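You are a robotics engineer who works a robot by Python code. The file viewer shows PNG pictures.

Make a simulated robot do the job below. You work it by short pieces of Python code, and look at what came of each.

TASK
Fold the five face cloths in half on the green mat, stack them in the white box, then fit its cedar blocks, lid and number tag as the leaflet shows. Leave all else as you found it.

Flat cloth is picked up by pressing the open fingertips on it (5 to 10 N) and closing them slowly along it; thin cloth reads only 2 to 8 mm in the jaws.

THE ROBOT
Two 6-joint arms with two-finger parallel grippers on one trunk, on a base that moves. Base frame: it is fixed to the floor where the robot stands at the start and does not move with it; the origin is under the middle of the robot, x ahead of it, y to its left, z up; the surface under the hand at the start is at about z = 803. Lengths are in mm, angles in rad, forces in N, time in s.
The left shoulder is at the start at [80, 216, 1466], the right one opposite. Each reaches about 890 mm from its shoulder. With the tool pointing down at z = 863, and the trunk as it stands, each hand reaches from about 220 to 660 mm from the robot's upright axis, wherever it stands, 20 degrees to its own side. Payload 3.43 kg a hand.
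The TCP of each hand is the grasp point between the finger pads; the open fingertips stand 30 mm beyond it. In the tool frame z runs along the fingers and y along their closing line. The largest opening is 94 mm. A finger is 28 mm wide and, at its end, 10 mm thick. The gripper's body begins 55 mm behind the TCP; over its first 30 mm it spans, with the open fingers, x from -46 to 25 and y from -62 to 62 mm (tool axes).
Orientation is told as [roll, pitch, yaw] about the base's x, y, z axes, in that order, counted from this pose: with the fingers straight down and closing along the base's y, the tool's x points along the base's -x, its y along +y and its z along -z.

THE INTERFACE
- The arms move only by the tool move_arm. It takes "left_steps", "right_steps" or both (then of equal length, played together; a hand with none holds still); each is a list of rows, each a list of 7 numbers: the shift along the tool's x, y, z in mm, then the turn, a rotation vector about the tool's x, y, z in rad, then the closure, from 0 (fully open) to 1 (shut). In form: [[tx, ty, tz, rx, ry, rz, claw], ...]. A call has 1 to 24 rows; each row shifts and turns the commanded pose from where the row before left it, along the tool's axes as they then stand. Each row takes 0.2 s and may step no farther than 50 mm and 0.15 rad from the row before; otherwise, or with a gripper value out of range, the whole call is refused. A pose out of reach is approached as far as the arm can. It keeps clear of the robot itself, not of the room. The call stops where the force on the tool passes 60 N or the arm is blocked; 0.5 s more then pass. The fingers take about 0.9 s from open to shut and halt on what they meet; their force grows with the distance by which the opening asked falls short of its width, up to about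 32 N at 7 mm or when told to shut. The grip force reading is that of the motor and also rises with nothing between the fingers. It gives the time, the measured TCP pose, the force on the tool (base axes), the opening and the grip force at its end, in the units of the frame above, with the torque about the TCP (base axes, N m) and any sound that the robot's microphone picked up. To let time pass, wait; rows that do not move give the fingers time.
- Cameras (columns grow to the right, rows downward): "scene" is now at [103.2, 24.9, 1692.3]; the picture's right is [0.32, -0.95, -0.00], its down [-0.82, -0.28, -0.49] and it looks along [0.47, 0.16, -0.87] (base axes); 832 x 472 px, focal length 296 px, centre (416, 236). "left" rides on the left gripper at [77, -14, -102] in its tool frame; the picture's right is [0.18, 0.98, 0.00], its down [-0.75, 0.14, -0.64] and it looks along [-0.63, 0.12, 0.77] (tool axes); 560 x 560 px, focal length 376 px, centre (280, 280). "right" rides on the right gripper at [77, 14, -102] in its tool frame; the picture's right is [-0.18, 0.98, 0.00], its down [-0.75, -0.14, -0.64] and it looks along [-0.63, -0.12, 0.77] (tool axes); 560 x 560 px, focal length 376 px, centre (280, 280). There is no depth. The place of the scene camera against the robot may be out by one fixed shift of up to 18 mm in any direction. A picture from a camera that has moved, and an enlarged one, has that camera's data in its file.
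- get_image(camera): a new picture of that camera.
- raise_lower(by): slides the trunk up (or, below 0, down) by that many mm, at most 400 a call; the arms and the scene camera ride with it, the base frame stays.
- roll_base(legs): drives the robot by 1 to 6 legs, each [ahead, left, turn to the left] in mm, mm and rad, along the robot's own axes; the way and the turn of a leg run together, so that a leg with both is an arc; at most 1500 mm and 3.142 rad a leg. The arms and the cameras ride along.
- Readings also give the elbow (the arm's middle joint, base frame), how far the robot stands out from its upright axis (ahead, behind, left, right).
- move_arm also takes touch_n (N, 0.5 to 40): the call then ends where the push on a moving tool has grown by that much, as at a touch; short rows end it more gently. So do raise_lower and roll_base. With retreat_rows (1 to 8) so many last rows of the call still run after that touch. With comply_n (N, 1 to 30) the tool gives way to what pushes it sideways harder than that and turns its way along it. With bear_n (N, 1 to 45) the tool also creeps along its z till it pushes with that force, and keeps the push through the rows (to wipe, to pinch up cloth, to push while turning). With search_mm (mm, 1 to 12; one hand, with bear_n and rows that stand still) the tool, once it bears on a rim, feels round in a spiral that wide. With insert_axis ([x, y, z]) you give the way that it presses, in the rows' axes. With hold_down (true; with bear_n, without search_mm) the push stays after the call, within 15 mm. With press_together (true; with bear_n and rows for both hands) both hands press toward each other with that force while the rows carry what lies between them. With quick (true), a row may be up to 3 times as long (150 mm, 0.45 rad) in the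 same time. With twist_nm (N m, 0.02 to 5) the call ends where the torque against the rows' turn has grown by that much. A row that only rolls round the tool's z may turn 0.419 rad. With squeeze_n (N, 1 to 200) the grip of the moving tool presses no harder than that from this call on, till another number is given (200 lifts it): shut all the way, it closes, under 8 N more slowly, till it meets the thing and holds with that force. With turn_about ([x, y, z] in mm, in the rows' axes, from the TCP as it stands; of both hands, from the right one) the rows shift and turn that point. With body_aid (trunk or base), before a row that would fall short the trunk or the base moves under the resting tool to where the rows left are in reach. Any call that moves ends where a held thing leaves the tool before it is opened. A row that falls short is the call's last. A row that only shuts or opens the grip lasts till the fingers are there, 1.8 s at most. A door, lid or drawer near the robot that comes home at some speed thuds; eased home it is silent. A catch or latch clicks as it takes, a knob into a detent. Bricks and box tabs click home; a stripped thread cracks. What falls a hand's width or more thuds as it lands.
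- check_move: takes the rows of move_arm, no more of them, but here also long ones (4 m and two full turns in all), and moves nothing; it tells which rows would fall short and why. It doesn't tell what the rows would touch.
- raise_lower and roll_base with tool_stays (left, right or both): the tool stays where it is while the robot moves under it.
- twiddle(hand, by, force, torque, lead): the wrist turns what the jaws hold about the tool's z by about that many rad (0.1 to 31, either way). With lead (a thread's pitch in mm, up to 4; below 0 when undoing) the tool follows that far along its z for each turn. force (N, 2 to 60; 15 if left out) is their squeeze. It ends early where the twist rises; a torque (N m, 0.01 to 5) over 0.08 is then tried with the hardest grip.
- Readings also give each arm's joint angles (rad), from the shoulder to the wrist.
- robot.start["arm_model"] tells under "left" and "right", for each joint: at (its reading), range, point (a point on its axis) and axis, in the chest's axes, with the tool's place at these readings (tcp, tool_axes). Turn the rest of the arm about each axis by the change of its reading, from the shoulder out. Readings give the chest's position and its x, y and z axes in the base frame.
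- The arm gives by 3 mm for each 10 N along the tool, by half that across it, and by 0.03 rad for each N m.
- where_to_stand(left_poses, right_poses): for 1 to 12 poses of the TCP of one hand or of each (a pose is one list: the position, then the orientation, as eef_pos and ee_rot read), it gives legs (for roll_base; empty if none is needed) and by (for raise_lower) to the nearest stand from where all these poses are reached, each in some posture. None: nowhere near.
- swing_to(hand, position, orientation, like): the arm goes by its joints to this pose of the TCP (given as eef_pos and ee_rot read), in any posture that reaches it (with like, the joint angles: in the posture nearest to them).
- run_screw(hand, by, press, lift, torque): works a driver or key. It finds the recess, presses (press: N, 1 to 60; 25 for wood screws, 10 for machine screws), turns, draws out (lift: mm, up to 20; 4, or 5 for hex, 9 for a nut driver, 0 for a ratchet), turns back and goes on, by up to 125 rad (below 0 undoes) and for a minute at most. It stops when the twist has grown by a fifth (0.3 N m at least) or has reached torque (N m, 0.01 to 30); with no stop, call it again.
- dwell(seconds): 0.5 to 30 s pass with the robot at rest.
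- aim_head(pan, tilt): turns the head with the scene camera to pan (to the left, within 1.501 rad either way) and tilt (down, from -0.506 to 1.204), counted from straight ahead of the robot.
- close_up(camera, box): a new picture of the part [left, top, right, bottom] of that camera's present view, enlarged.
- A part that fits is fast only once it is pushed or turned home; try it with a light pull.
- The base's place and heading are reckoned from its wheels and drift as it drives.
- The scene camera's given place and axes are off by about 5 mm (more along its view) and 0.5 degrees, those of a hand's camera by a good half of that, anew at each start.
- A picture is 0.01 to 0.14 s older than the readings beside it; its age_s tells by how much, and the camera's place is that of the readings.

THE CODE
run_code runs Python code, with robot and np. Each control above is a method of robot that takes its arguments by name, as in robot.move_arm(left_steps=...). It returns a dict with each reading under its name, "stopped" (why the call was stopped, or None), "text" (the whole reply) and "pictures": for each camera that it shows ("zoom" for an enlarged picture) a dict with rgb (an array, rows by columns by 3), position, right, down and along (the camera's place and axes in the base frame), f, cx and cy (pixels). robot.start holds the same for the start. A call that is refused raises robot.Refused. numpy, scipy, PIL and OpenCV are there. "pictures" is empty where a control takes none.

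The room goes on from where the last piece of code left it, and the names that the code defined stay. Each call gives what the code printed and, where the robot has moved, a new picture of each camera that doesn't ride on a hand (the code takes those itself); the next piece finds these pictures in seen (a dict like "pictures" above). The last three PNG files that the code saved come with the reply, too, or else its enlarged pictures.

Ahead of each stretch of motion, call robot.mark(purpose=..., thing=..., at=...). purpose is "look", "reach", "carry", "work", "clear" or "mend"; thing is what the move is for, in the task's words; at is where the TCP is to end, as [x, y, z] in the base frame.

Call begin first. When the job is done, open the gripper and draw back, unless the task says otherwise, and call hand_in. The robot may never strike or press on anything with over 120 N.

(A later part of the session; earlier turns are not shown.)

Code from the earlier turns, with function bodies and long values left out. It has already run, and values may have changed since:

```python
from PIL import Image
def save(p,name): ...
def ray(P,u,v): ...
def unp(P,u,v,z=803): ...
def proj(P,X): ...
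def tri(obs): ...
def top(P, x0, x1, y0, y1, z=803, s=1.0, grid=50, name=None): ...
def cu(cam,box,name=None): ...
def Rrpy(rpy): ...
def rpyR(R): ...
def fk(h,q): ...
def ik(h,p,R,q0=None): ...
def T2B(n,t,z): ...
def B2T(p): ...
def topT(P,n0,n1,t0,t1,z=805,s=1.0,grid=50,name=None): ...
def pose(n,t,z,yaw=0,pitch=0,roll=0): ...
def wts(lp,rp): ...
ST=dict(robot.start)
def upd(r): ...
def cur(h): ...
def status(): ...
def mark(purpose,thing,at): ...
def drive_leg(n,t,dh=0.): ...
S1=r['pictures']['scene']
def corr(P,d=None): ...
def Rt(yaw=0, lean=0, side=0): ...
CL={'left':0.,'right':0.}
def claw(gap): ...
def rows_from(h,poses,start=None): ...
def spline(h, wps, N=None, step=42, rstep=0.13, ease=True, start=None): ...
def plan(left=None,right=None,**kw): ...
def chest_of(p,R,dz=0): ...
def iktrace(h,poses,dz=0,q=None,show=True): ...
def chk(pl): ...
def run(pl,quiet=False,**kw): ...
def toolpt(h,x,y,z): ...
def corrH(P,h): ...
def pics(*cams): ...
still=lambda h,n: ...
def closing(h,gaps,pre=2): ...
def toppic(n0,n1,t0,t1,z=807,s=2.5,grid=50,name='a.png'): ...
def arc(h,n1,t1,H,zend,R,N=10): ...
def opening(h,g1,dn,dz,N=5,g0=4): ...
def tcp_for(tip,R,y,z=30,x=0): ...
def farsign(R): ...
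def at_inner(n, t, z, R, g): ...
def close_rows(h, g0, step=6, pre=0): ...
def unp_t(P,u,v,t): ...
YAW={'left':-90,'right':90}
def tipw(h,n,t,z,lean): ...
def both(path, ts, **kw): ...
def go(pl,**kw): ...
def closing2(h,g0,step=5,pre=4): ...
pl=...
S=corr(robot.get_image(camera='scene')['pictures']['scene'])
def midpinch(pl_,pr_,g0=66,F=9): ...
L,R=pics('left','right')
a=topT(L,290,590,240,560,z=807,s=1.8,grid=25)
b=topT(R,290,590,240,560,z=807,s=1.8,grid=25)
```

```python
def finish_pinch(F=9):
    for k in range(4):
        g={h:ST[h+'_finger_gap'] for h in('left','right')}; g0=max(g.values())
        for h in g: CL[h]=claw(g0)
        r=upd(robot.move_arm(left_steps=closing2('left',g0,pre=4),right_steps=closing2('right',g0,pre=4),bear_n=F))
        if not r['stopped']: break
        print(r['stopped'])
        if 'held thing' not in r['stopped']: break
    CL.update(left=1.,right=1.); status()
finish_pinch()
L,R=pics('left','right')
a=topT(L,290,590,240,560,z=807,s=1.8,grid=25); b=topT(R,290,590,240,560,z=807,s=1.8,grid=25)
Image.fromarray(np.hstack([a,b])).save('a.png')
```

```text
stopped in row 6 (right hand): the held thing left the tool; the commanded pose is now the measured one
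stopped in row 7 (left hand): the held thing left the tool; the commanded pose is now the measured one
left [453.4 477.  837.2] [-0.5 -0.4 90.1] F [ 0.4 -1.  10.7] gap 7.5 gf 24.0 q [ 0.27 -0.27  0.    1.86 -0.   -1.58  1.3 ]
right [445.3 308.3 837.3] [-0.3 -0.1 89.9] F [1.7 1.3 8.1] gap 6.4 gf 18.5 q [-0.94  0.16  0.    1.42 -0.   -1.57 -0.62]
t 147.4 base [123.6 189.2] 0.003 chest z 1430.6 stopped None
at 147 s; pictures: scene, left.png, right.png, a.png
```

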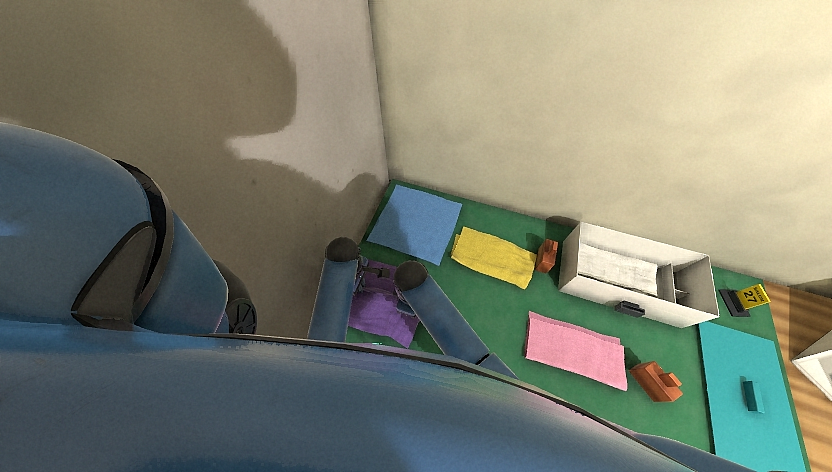

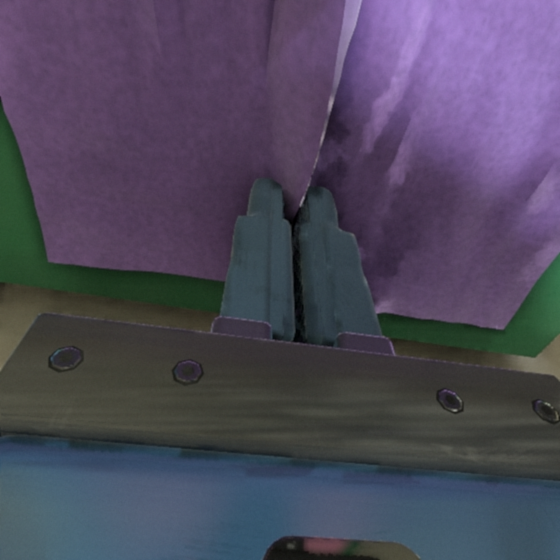

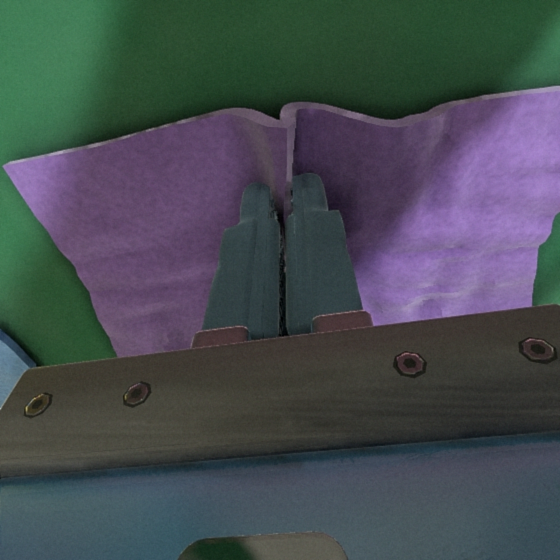

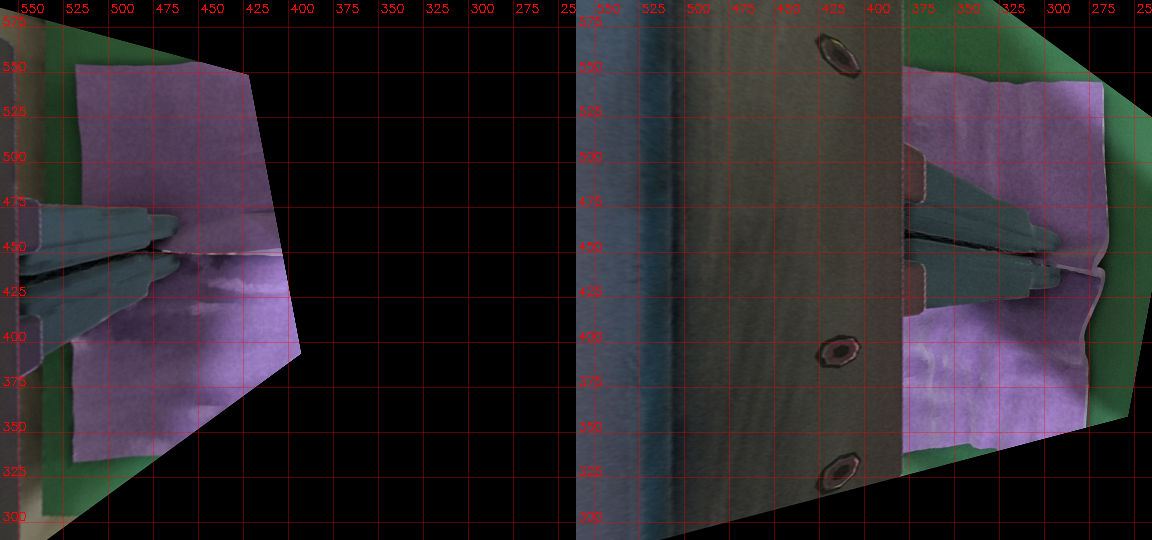

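```python
mark('work','purple face cloth',(420,220,845))
pl=plan(left=[tipw('left',458,474,870,3),tipw('left',485,430,944,10),tipw('left',552,270,946,12),tipw('left',574,221,941,12)],
        right=[tipw('right',454,307,870,3),tipw('right',485,262,944,10),tipw('right',552,102,946,12),tipw('right',574,53,941,12)],step=27,rstep=.06)
go(pl); status()
zr=cu('right',[120,0,440,320],'b.png')
ts=(221,53)
go(both([(552,918,13),(498,869,17),(447,826,22)],ts,step=17,rstep=.06)); status()
L,R=pics('left','right')
a=topT(L,390,610,-20,300,z=810,s=2.2,grid=25); b=topT(R,390,610,-20,300,z=810,s=2.2,grid=25)
Image.fromarray(np.vstack([a,b])).save('a.png')
```

```text
left [567.7 221.5 966.2] [-11.3   0.   90. ] F [-0.5  0.7 -0.1] gap 4.6 gf 31.8 q [-0.52  0.08  0.    1.9  -0.1  -1.82  2.06]
right [568.1  53.2 967.1] [-11.6   0.   89.9] F [1.4 3.1 0.9] gap 5.3 gf 32.1 q [-0.23 -0.02  0.    2.03 -0.05 -1.81 -1.35]
t 151.1 base [123.6 189.2] 0.003 chest z 1430.5 stopped None
left [435.5 221.3 853. ] [-22.3   0.2  90. ] F [ 0.9 -0.2  0.9] gap 4.6 gf 32.1 q [-0.88 -0.32  0.    1.9  -0.3  -1.34  2.48]
right [435.8  53.2 853.3] [-22.    0.1  89.9] F [ 2.8  3.1 -0.1] gap 5.3 gf 32.2 q [-0.46 -0.5   0.    2.03 -0.18 -1.18 -1.06]
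t 155.1 base [123.6 189.2] 0.003 chest z 1430.5 stopped None
at 155 s; pictures: scene, left.png, right.png, a.png
```

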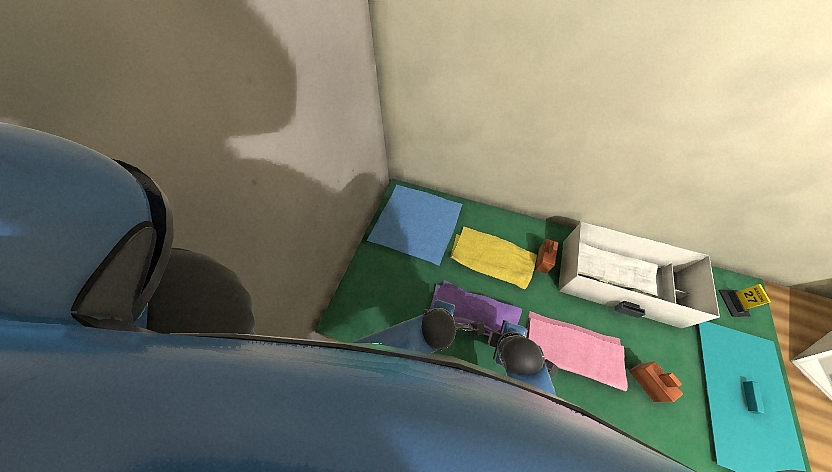

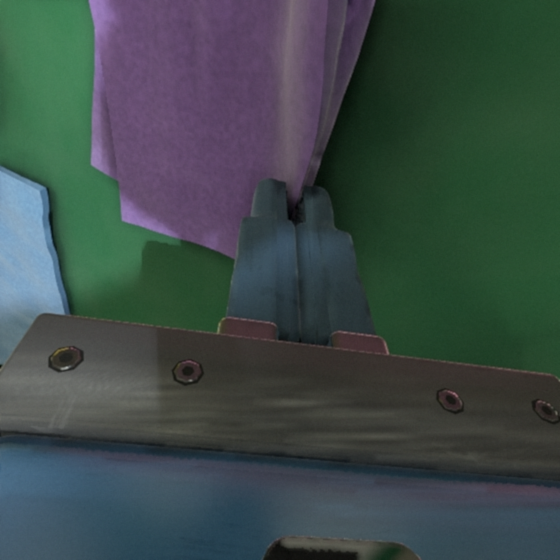

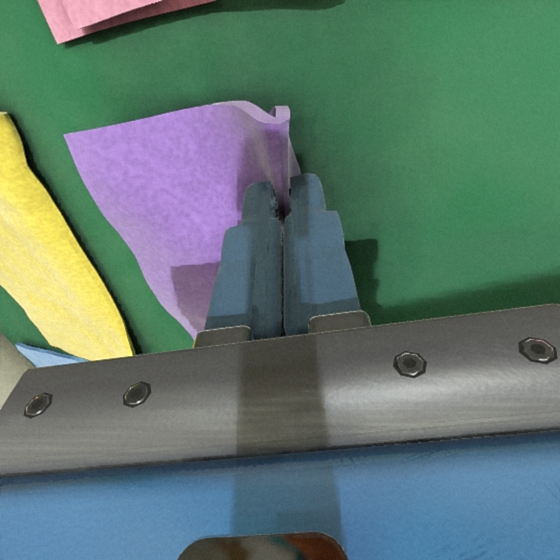

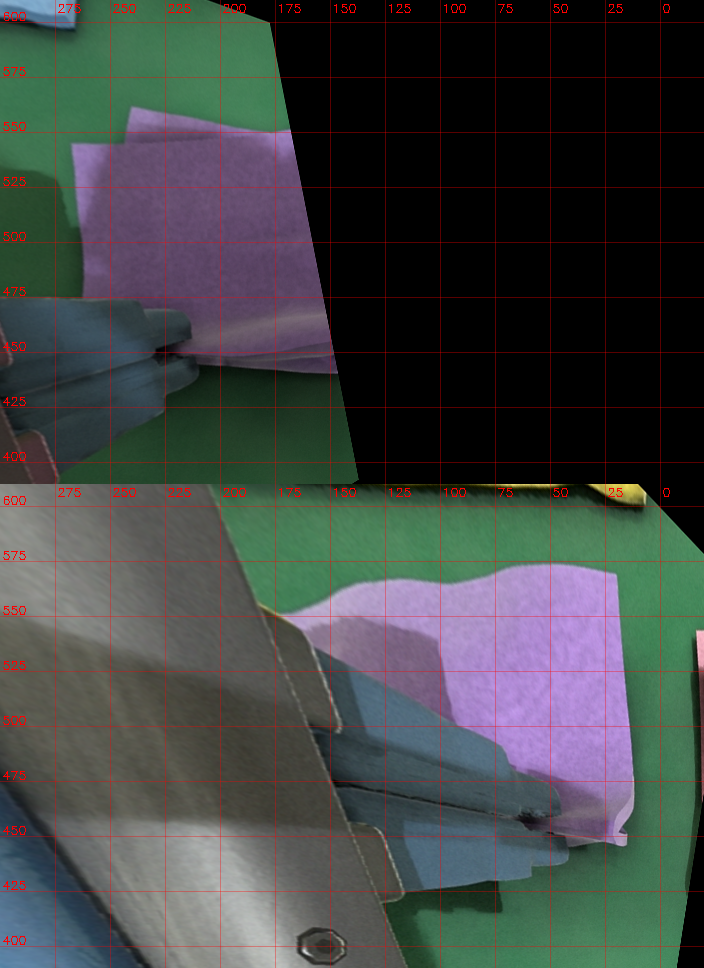

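```python
Z=toppic(400,620,-30,300,z=811,s=3,grid=25,name='a.png'); cu('right',[40,60,340,340],'b.png'); Zs=corr(cu('scene',[425,275,535,338],'c.png'))
print(tri([(R,64,135),(Zs,737,262)]))
```

```text
(array([478.18, 229.75, 836.65]), [array([5.3, 3.2]), array([ 5.4, -1.6])])
at 155 s; pictures: a.png, b.png, c.png
```

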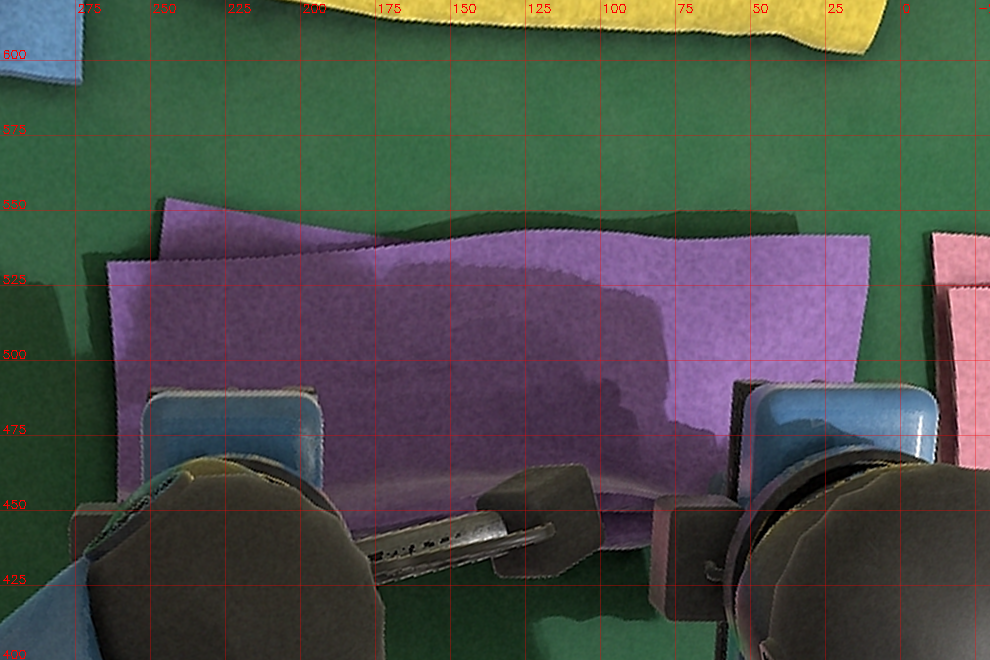

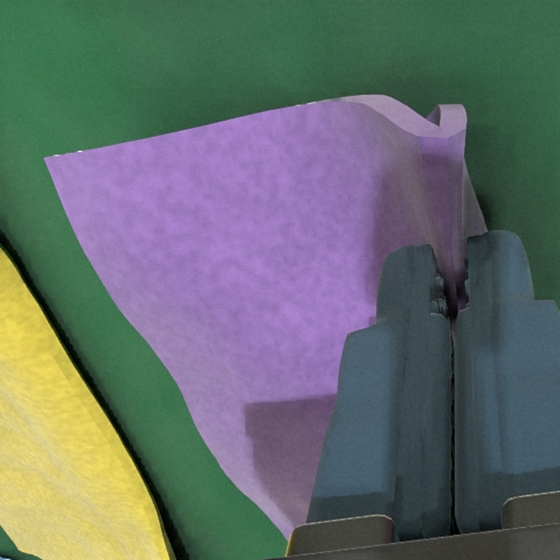

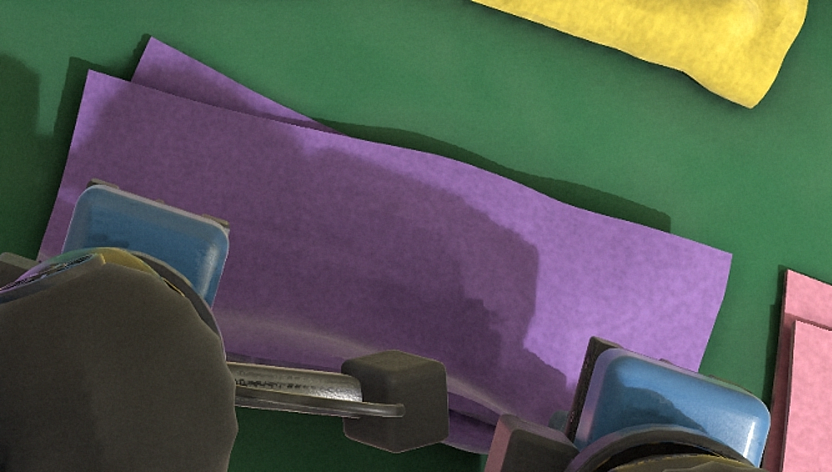

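```python
go(both([(392,826,14)],ts,step=10,rstep=.06)); status()
L,R=pics('left','right'); Z=toppic(360,600,-30,300,z=811,s=3,grid=25,name='a.png')
```

```text
left [384.8 220.9 854.9] [-14.   0.  90.] F [ 0.6 -0.1 -0.2] gap 4.6 gf 31.8 q [-0.96 -0.35  0.    1.96 -0.2  -1.47  2.54]
right [385.   52.9 854.9] [-14.4   0.   90.2] F [ 2.1  1.9 -0.6] gap 5.3 gf 32.0 q [-0.53 -0.57  0.    2.09 -0.13 -1.31 -1.02]
t 157.0 base [123.6 189.2] 0.003 chest z 1430.5 stopped None
at 157 s; pictures: scene, left.png, right.png, a.png
```

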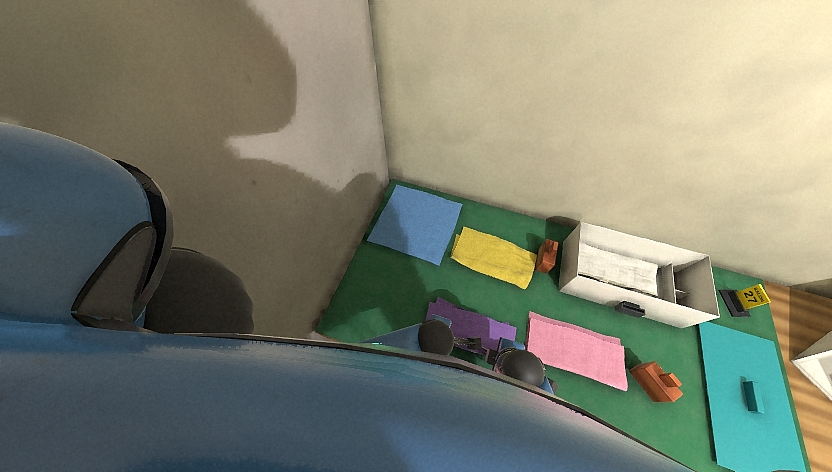

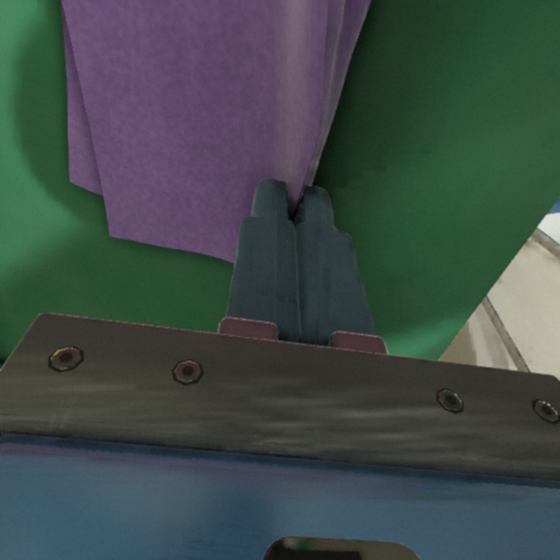

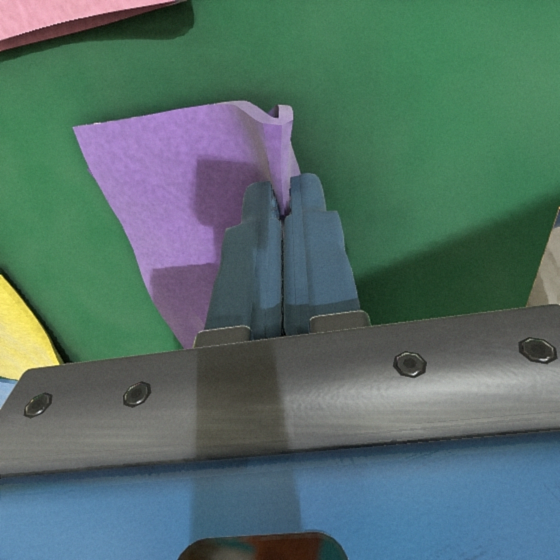

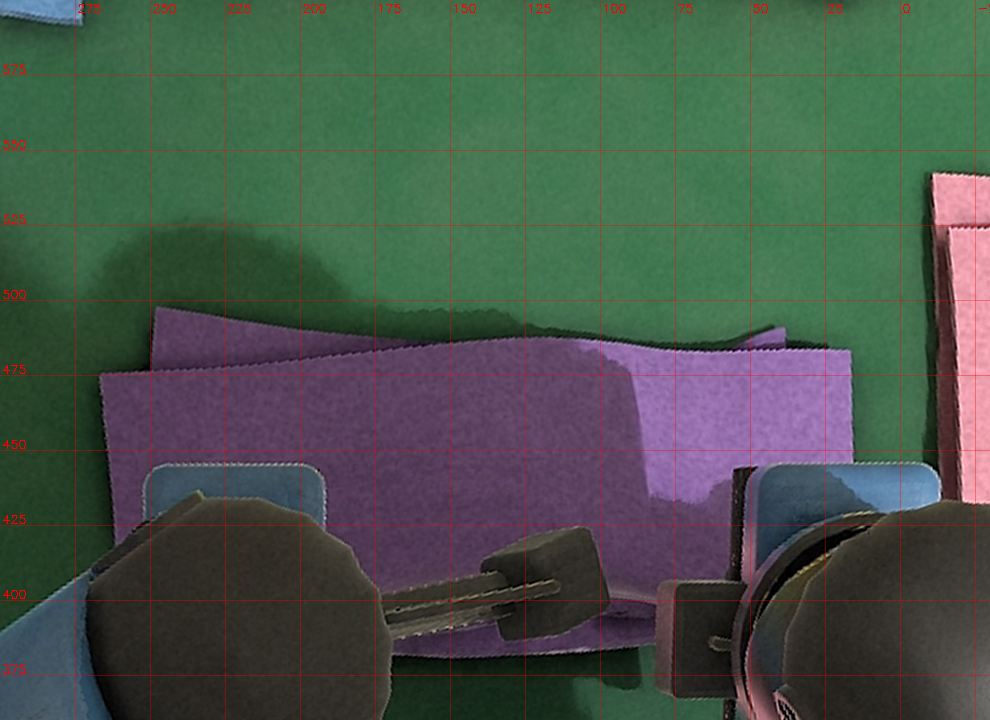

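```python
save(zr,'a.png'); cu('right',[40,60,340,340],'b.png'); cu('scene',[420,285,530,348],'c.png');
```

```text
at 157 s; pictures: a.png, b.png, c.png
```

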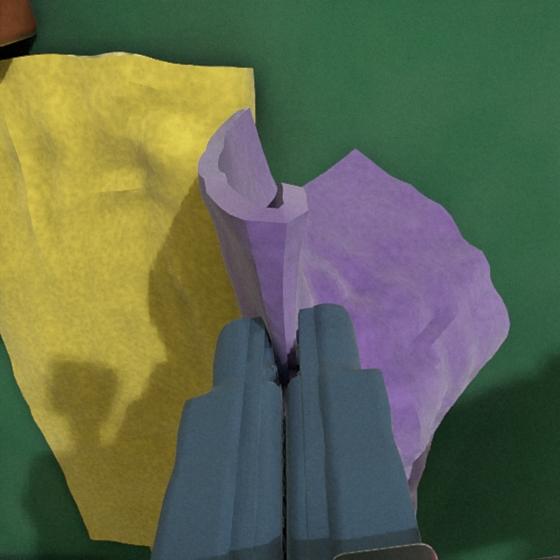

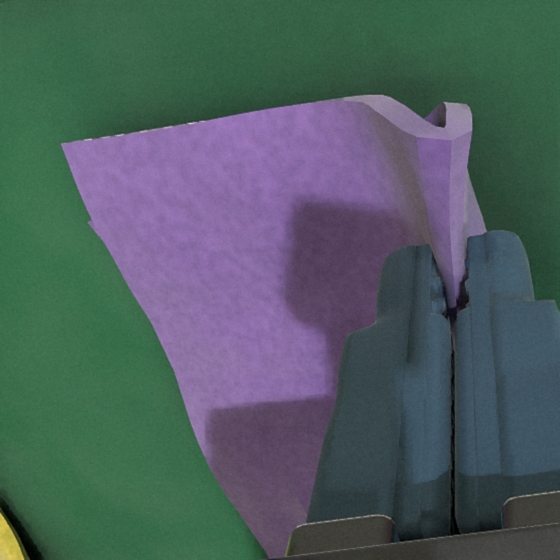

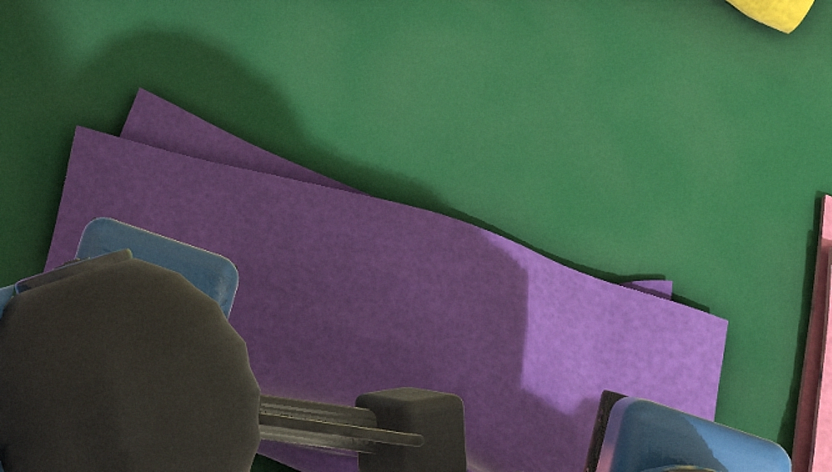

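```python
go(both([(383,818,20)],ts,N=3))
mark('clear','purple face cloth',(380,221,905))
pl={h:[(cur(h)[0]+np.array(d),Rt(YAW[h],l),claw(g)) for d,l,g in (((0,0,1),20,14),((-3,0,3),20,28),((-7,0,8),19,34),((-10,0,20),17,34),((-8,0,40),14,45),((2,0,62),11,60))] for h in('left','right')}
go(pl); status()
L,R=pics('left','right')
a=topT(L,340,560,-20,300,z=810,s=2.2,grid=25); b=topT(R,340,560,-20,300,z=810,s=2.2,grid=25)
Image.fromarray(np.vstack([a,b])).save('a.png')
```

```text
left hand would fall short: row 3 (row 3: the arm would meet the robot's body; short by 5.0 mm and 0.017 rad; another posture of the arm reaches the last pose; with body_aid the robot looks for a place from which the rows are in reach)
Traceback (most recent call last):
  File "code83", line 5, in <module>
    go(pl); status()
    ~~^^^^
  File "code63", line 12, in go
    if 'every row' not in r['text']: print(r['text']); raise RuntimeError('not in reach')
                                                       ^^^^^^^^^^^^^^^^^^^^^^^^^^^^^^^^^^
RuntimeError: not in reach
at 158 s; hardest press of base, trunk or arm so far: 31 N; pictures: scene
```

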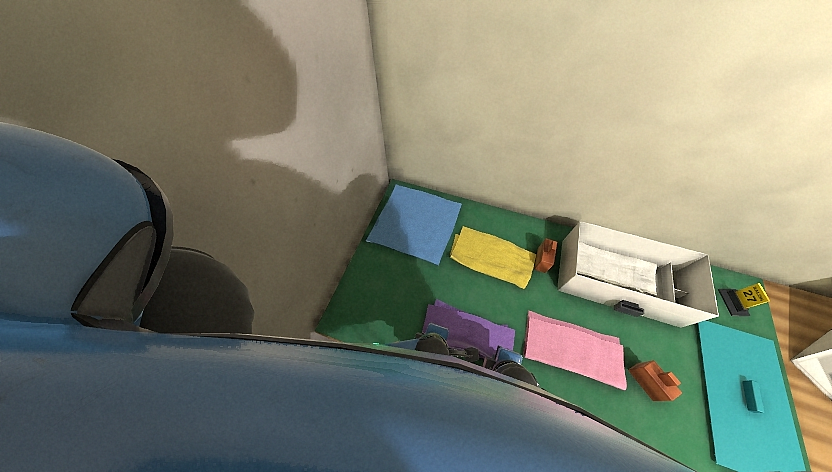

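```python
status(); print(B2T(ST['left_elbow']),B2T(ST['right_elbow']),ST['left_torque'],ST['stands out'])
iktrace('left',[tipw('left',392,221,826,14),tipw('left',383,221,818,20),tipw('left',383,221,818,12),tipw('left',383,221,818,5),tipw('left',447,221,826,22)])
cu('scene',[100,200,300,350],'a.png');
```

```text
left [372.2 217.3 848.1] [-19.9  -0.3  90.1] F [0.2 0.8 0.9] gap 4.6 gf 31.7 q [-1.08 -0.39  0.    1.95 -0.31 -1.4   2.68]
right [371.1  50.  845.8] [-19.7  -0.3  90.1] F [ 3.7  1.7 -0.7] gap 5.3 gf 32.2 q [-0.66 -0.63  0.    2.08 -0.22 -1.18 -0.86]
t 158.3 base [123.4 188.8] 0.003 chest z 1430.6 stopped None
[ 155.25  499.36 1082.  ] [  57.78 -136.91 1117.  ] [-0.26, 0.24, -0.01] [300.0, 380.0, 380.0, 410.0]
left [385. 221. 855.] err 0.0 [-0.94 -0.36  1.97 -0.19 -1.46  2.52] elbow [ 147.  479. 1080.] wrist [ 335.  221. 1054.]
left [373. 221. 846.] err 0.0 [-1.07 -0.4   1.95 -0.31 -1.38  2.67] elbow [ 150.  498. 1084.] wrist [ 303.  221. 1039.]
left [377. 221. 847.] err 0.0 [-0.95 -0.36  1.95 -0.17 -1.46  2.52] elbow [ 148.  479. 1080.] wrist [ 334.  221. 1048.]
left [380. 221. 848.] err 0.0 [-0.85 -0.31  1.93 -0.06 -1.56  2.42] elbow [ 152.  461. 1076.] wrist [ 362.  221. 1052.]
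left [436. 221. 854.] err 0.0 [-0.86 -0.32  1.9  -0.29 -1.34  2.46] elbow [ 152.  462. 1076.] wrist [ 359.  221. 1044.]
at 158 s; hardest press of base, trunk or arm so far: 31 N; pictures: a.png
```

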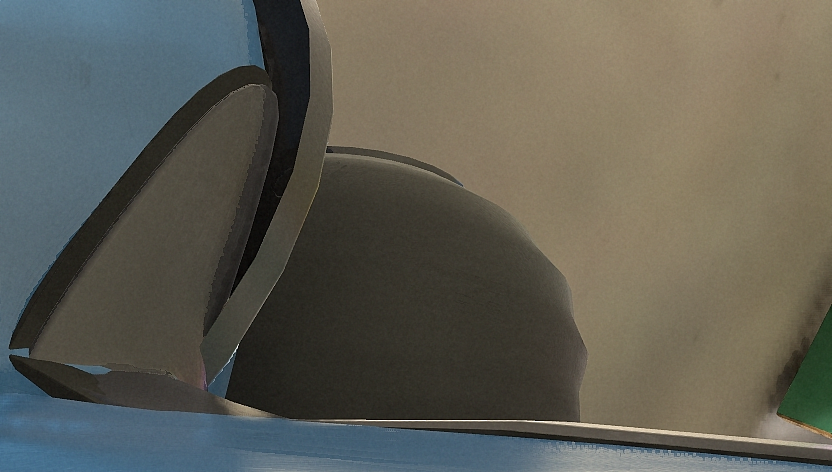

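```python
def elbow_t(h,poses):
    q=np.array(ST[h+'_joint angles']); A=np.array(ST['chest axes']); out=[]
    for p,R,*_ in poses:
        q,e=ik(h,*chest_of(np.array(p,float),R),q); pts=fk(h,q)[2]
        out.append([B2T(A.T@pts[i]+np.array(ST['chest position'])) for i in(3,5)])
    return np.array(out)
_go=go
def go(pl,lim=482,**kw):
    if 'left' in pl:
        E=elbow_t('left',pl['left'])
        if E[:,:,1].max()>lim: print(E[:,:,1].round().T); raise RuntimeError('left arm near the wall')
    return _go(pl,**kw)
mark('clear','purple face cloth',(400,219,905))
seq=[(383,819,16,None),(383,819,11,None),(383,819,9,14),(381,821,9,28),(377,825,9,34),(373,836,8,34),(376,856,6,45),(390,878,5,60)]
pl={h:[(*tipw(h,n,t,z,l),1. if g is None else claw(g)) for n,z,l,g in seq] for h,t in(('left',218),('right',51))}
print(elbow_t('left',pl['left'])[:,0,1].round())
go(pl,lim=495); status(); print(B2T(ST['left_elbow']))
L,R=pics('left','right')
a=topT(L,340,560,-20,300,z=810,s=2.2,grid=25); b=topT(R,340,560,-20,300,z=810,s=2.2,grid=25)
Image.fromarray(np.vstack([a,b])).save('a.png')
```

```text
[487. 475. 470. 471. 474. 474. 467. 454.]
left [388.5 222.4 906.6] [-5.1  0.3 89.7] F [-0.4  1.1  0.1] gap 60.3 gf 0.1 q [-0.84 -0.3   0.    2.1  -0.06 -1.74  2.39]
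right [388.5  54.  908.8] [-4.9  0.1 90.1] F [ 2.4  1.1 -0.5] gap 60.5 gf 0.0 q [-0.44 -0.48  0.    2.24 -0.04 -1.67 -1.14]
t 160.4 base [123.6 189.2] 0.003 chest z 1430.5 stopped None
[ 157.25  460.05 1073.  ]
at 160 s; hardest press of base, trunk or arm so far: 31 N; pictures: scene, left.png, right.png, a.png
```

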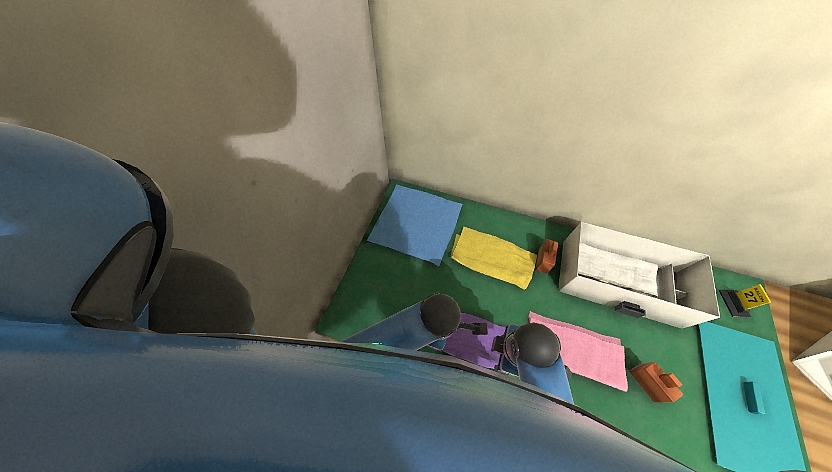

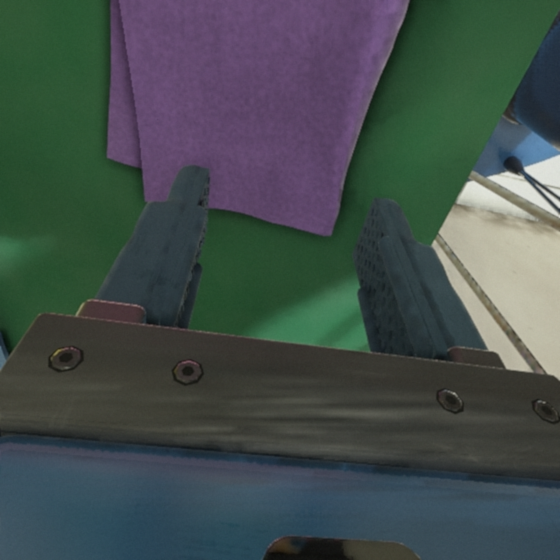

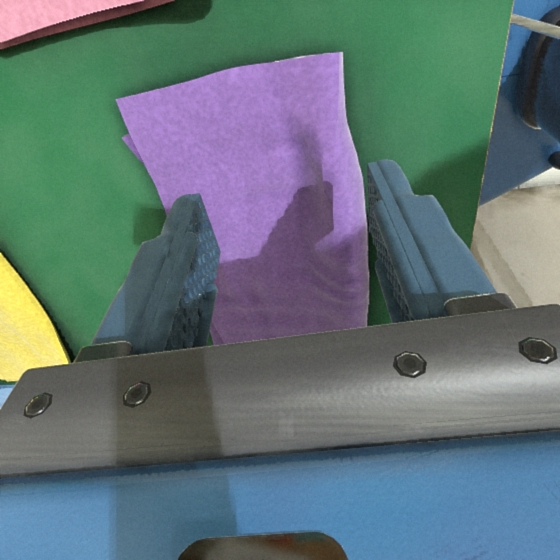

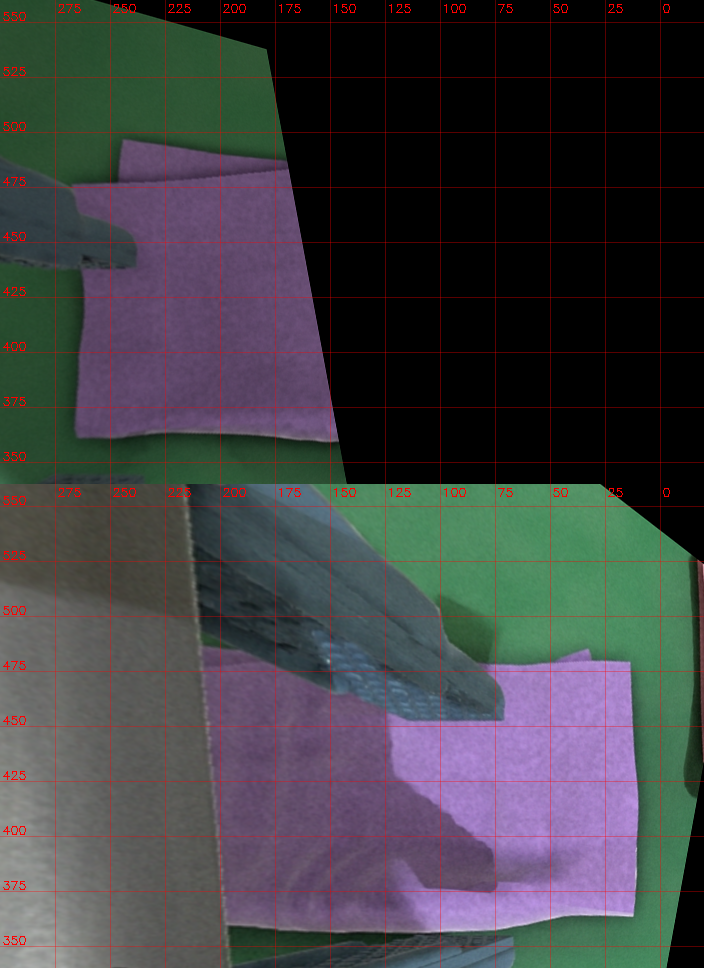

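```python
mark('reach','blue face cloth',(733,473,837))
pl=plan(left=[((600,400,960),Rt(90,3),claw(66)),((733,473,1002),Rt(90))],right=[((596,230,960),Rt(90,3),claw(66)),((726,303,1002),Rt(90))],step=45)
go(pl); r=upd(robot.raise_lower(by=-135)); status()
L,R=pics('left','right')
a=topT(L,580,880,240,560,z=807,s=1.8,grid=25); b=topT(R,580,880,240,560,z=807,s=1.8,grid=25)
Image.fromarray(np.hstack([a,b])).save('a.png')
```

```text
left [731.7 473.  867.5] [ 0.   0.  90.1] F [-0.   1.7  0.5] gap 66.2 gf 0.2 q [ 0.12  0.54  0.    1.36  0.   -1.9   1.45]
right [727.1 301.  867.4] [-0.  -0.1 89.7] F [2.6 0.6 0.1] gap 66.4 gf 0.0 q [-0.56  0.85  0.    0.81  0.   -1.65 -1.01]
t 165.5 base [123.6 189.2] 0.003 chest z 1295.9 stopped None
at 165 s; hardest press of base, trunk or arm so far: 31 N; pictures: scene, left.png, right.png, a.png
```

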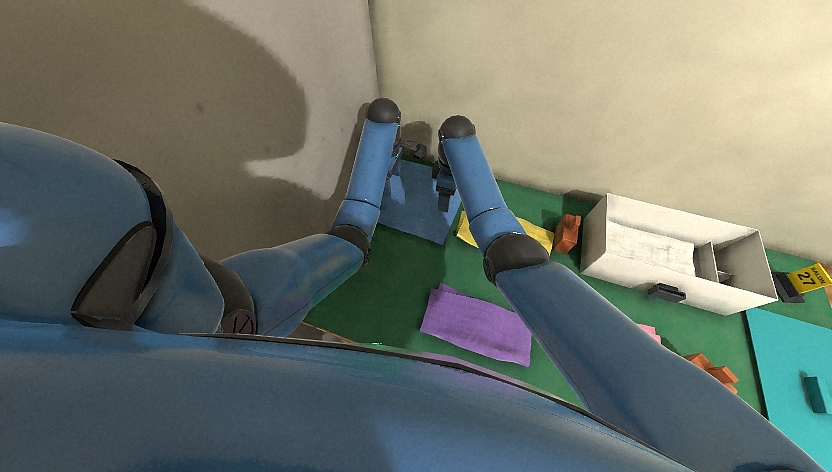

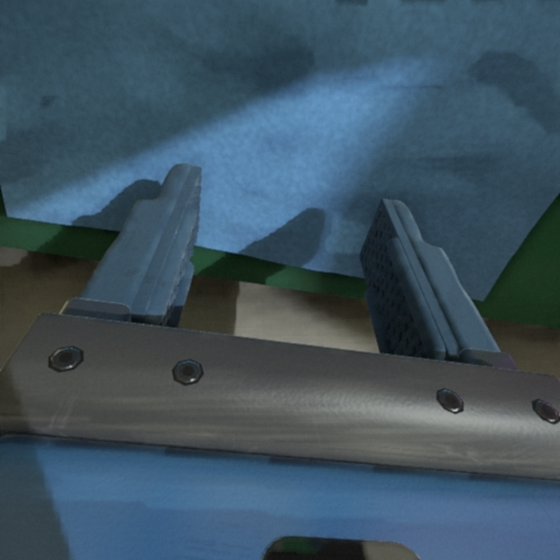

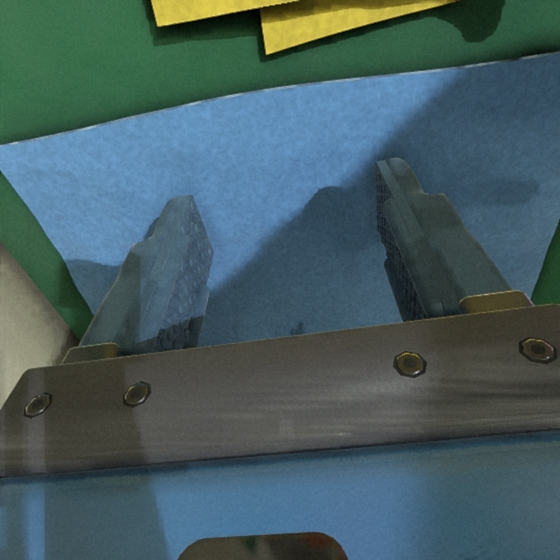

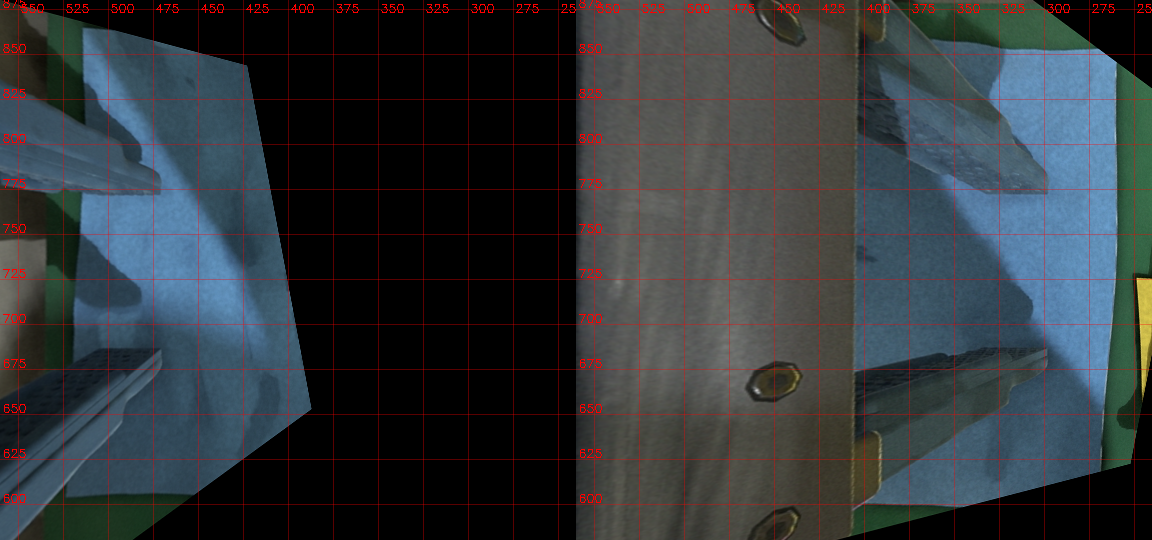

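```python
go(plan(left=[((736,474,838),Rt(90))],right=[((727,304,838),Rt(90))],step=18))
r=upd(robot.move_arm(left_steps=closing2('left',66,step=7,pre=5),right_steps=closing2('right',66,step=7,pre=5),bear_n=8))
if r['stopped']: print(r['stopped']); finish_pinch(8)
else: CL.update(left=1.,right=1.); status()
L,R=pics('left','right')
a=topT(L,580,880,240,560,z=807,s=1.8,grid=25); b=topT(R,580,880,240,560,z=807,s=1.8,grid=25)
Image.fromarray(np.hstack([a,b])).save('a.png')
```

```text
left [736.2 473.3 839. ] [-0.4 -0.1 90.2] F [1.  0.2 8.7] gap 7.5 gf 20.9 q [ 0.12  0.54  0.    1.26  0.   -1.8   1.45]
right [726.4 304.6 836.5] [ 0.2  0.  89.7] F [-1.3  1.7  9. ] gap 7.7 gf 19.1 q [-0.56  0.89  0.    0.62  0.   -1.52 -1.  ]
t 172.2 base [123.6 189.2] 0.003 chest z 1295.9 stopped None
at 172 s; hardest press of base, trunk or arm so far: 31 N; pictures: scene, left.png, right.png, a.png
```

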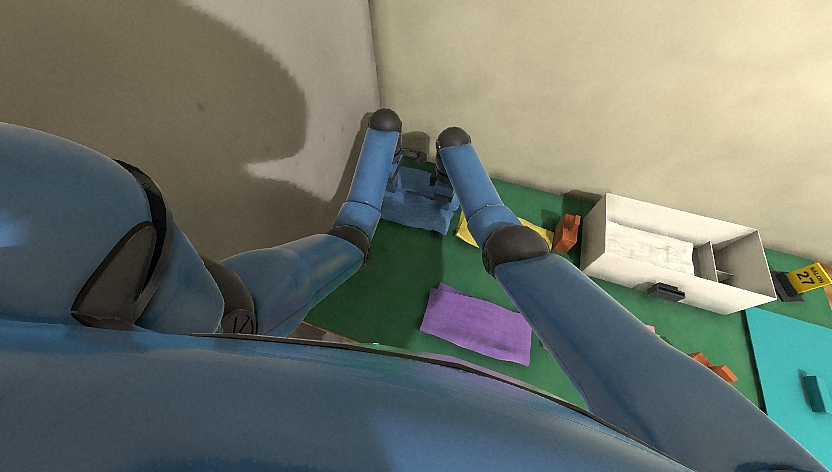

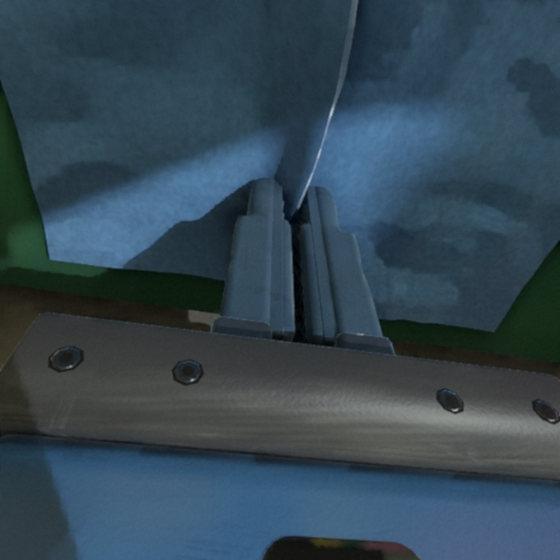

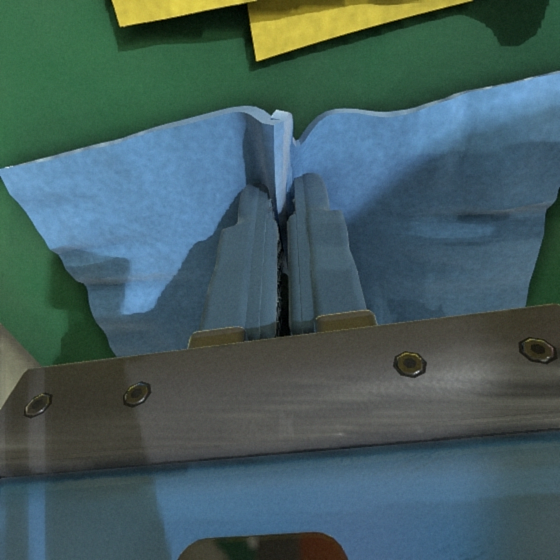

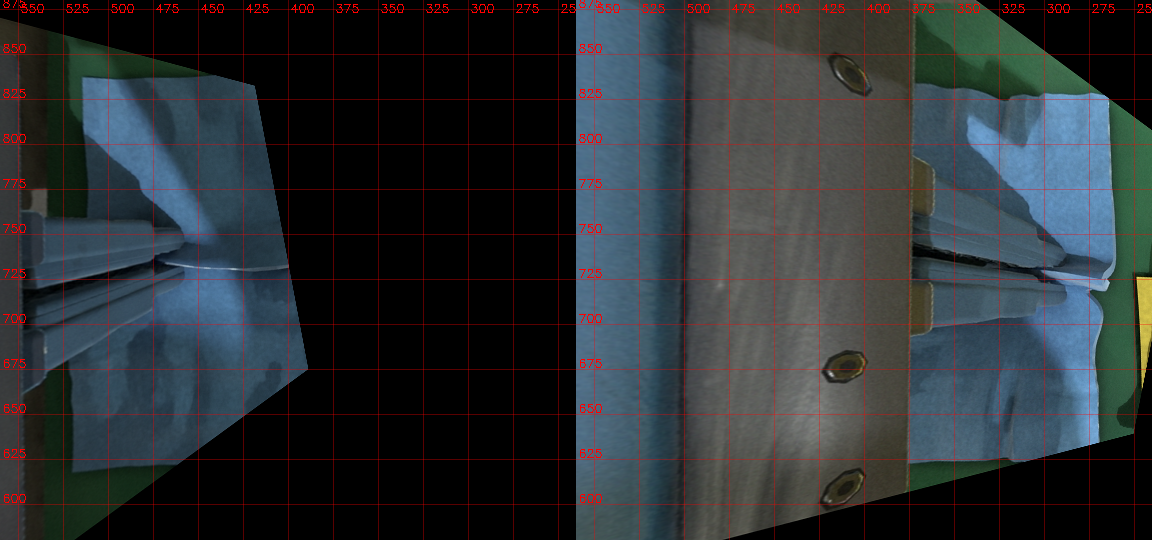

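```python
mark('work','blue face cloth',(610,474,845))
pl=plan(left=[tipw('left',738,474,870,4),tipw('left',770,474,940,14)],right=[tipw('right',731,304,870,4),tipw('right',770,304,940,14)],step=20,rstep=.06)
go(pl); status()
zl=cu('left',[100,0,500,400],'a.png'); zr=cu('right',[120,0,440,320],'b.png'); cu('scene',[350,120,490,220],'c.png');
```

```text
left [763.4 474.5 964.3] [-13.5   0.   89.8] F [-0.6 -1.1  0. ] gap 4.8 gf 32.1 q [ 0.13  0.59  0.    1.58  0.04 -1.94  1.45]
right [763.  304.6 964.6] [-13.8   0.3  90.1] F [ 1.5  2.2 -1.2] gap 7.5 gf 18.8 q [-0.57  0.85  0.    1.09 -0.14 -1.74 -1.03]
t 174.4 base [123.6 189.2] 0.003 chest z 1295.9 stopped None
at 176 s; hardest press of base, trunk or arm so far: 31 N; pictures: scene, a.png, b.png, c.png
```

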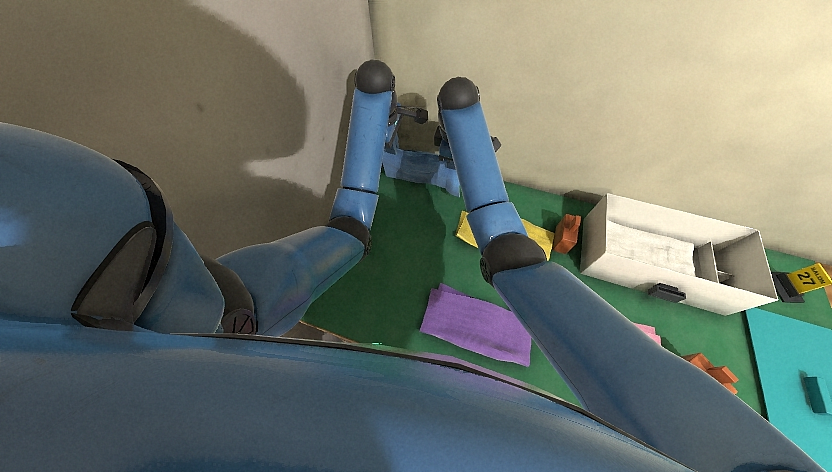

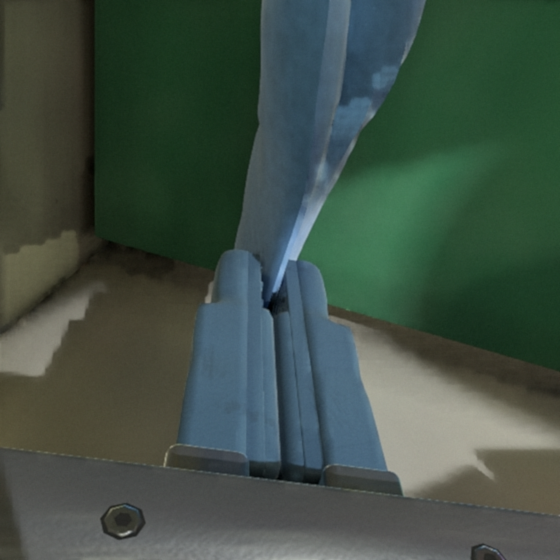

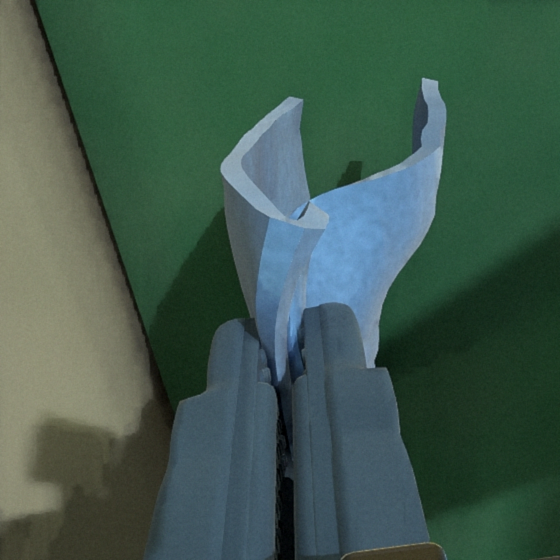

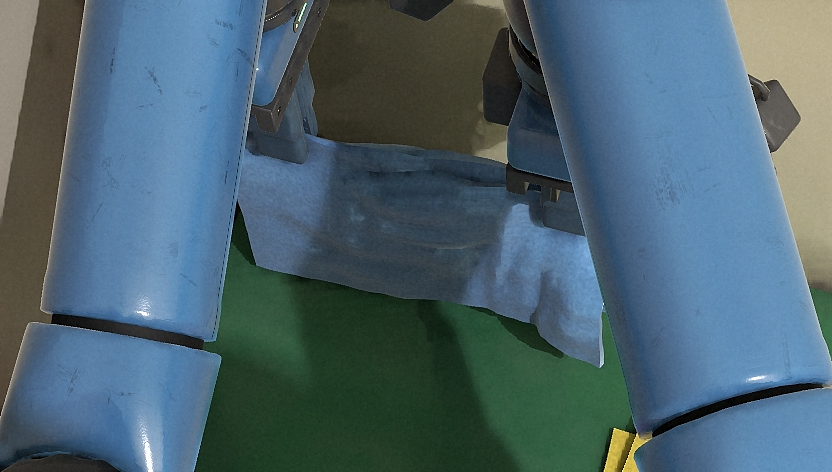

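```python
ts=(477,307)
go(both([(742,912,14),(680,865,16),(615,832,19),(580,825,21)],ts,step=17,rstep=.06)); status()
L,R=pics('left','right'); Z=toppic(520,760,220,550,z=811,s=3,grid=25,name='a.png')
```

```text
left [569.4 477.2 852.4] [-20.9   0.3  89.9] F [ 1.  -0.7 -0.2] gap 4.8 gf 32.4 q [ 0.24 -0.1   0.    2.14  0.09 -1.69  1.36]
right [570.3 306.2 851.1] [-21.1  -0.2  90.2] F [ 2.5  2.7 -0.5] gap 7.5 gf 18.0 q [-0.84  0.27  0.    1.69 -0.27 -1.7  -0.8 ]
t 180.2 base [123.6 189.2] 0.003 chest z 1295.9 stopped None
at 180 s; hardest press of base, trunk or arm so far: 31 N; pictures: scene, left.png, right.png, a.png
```

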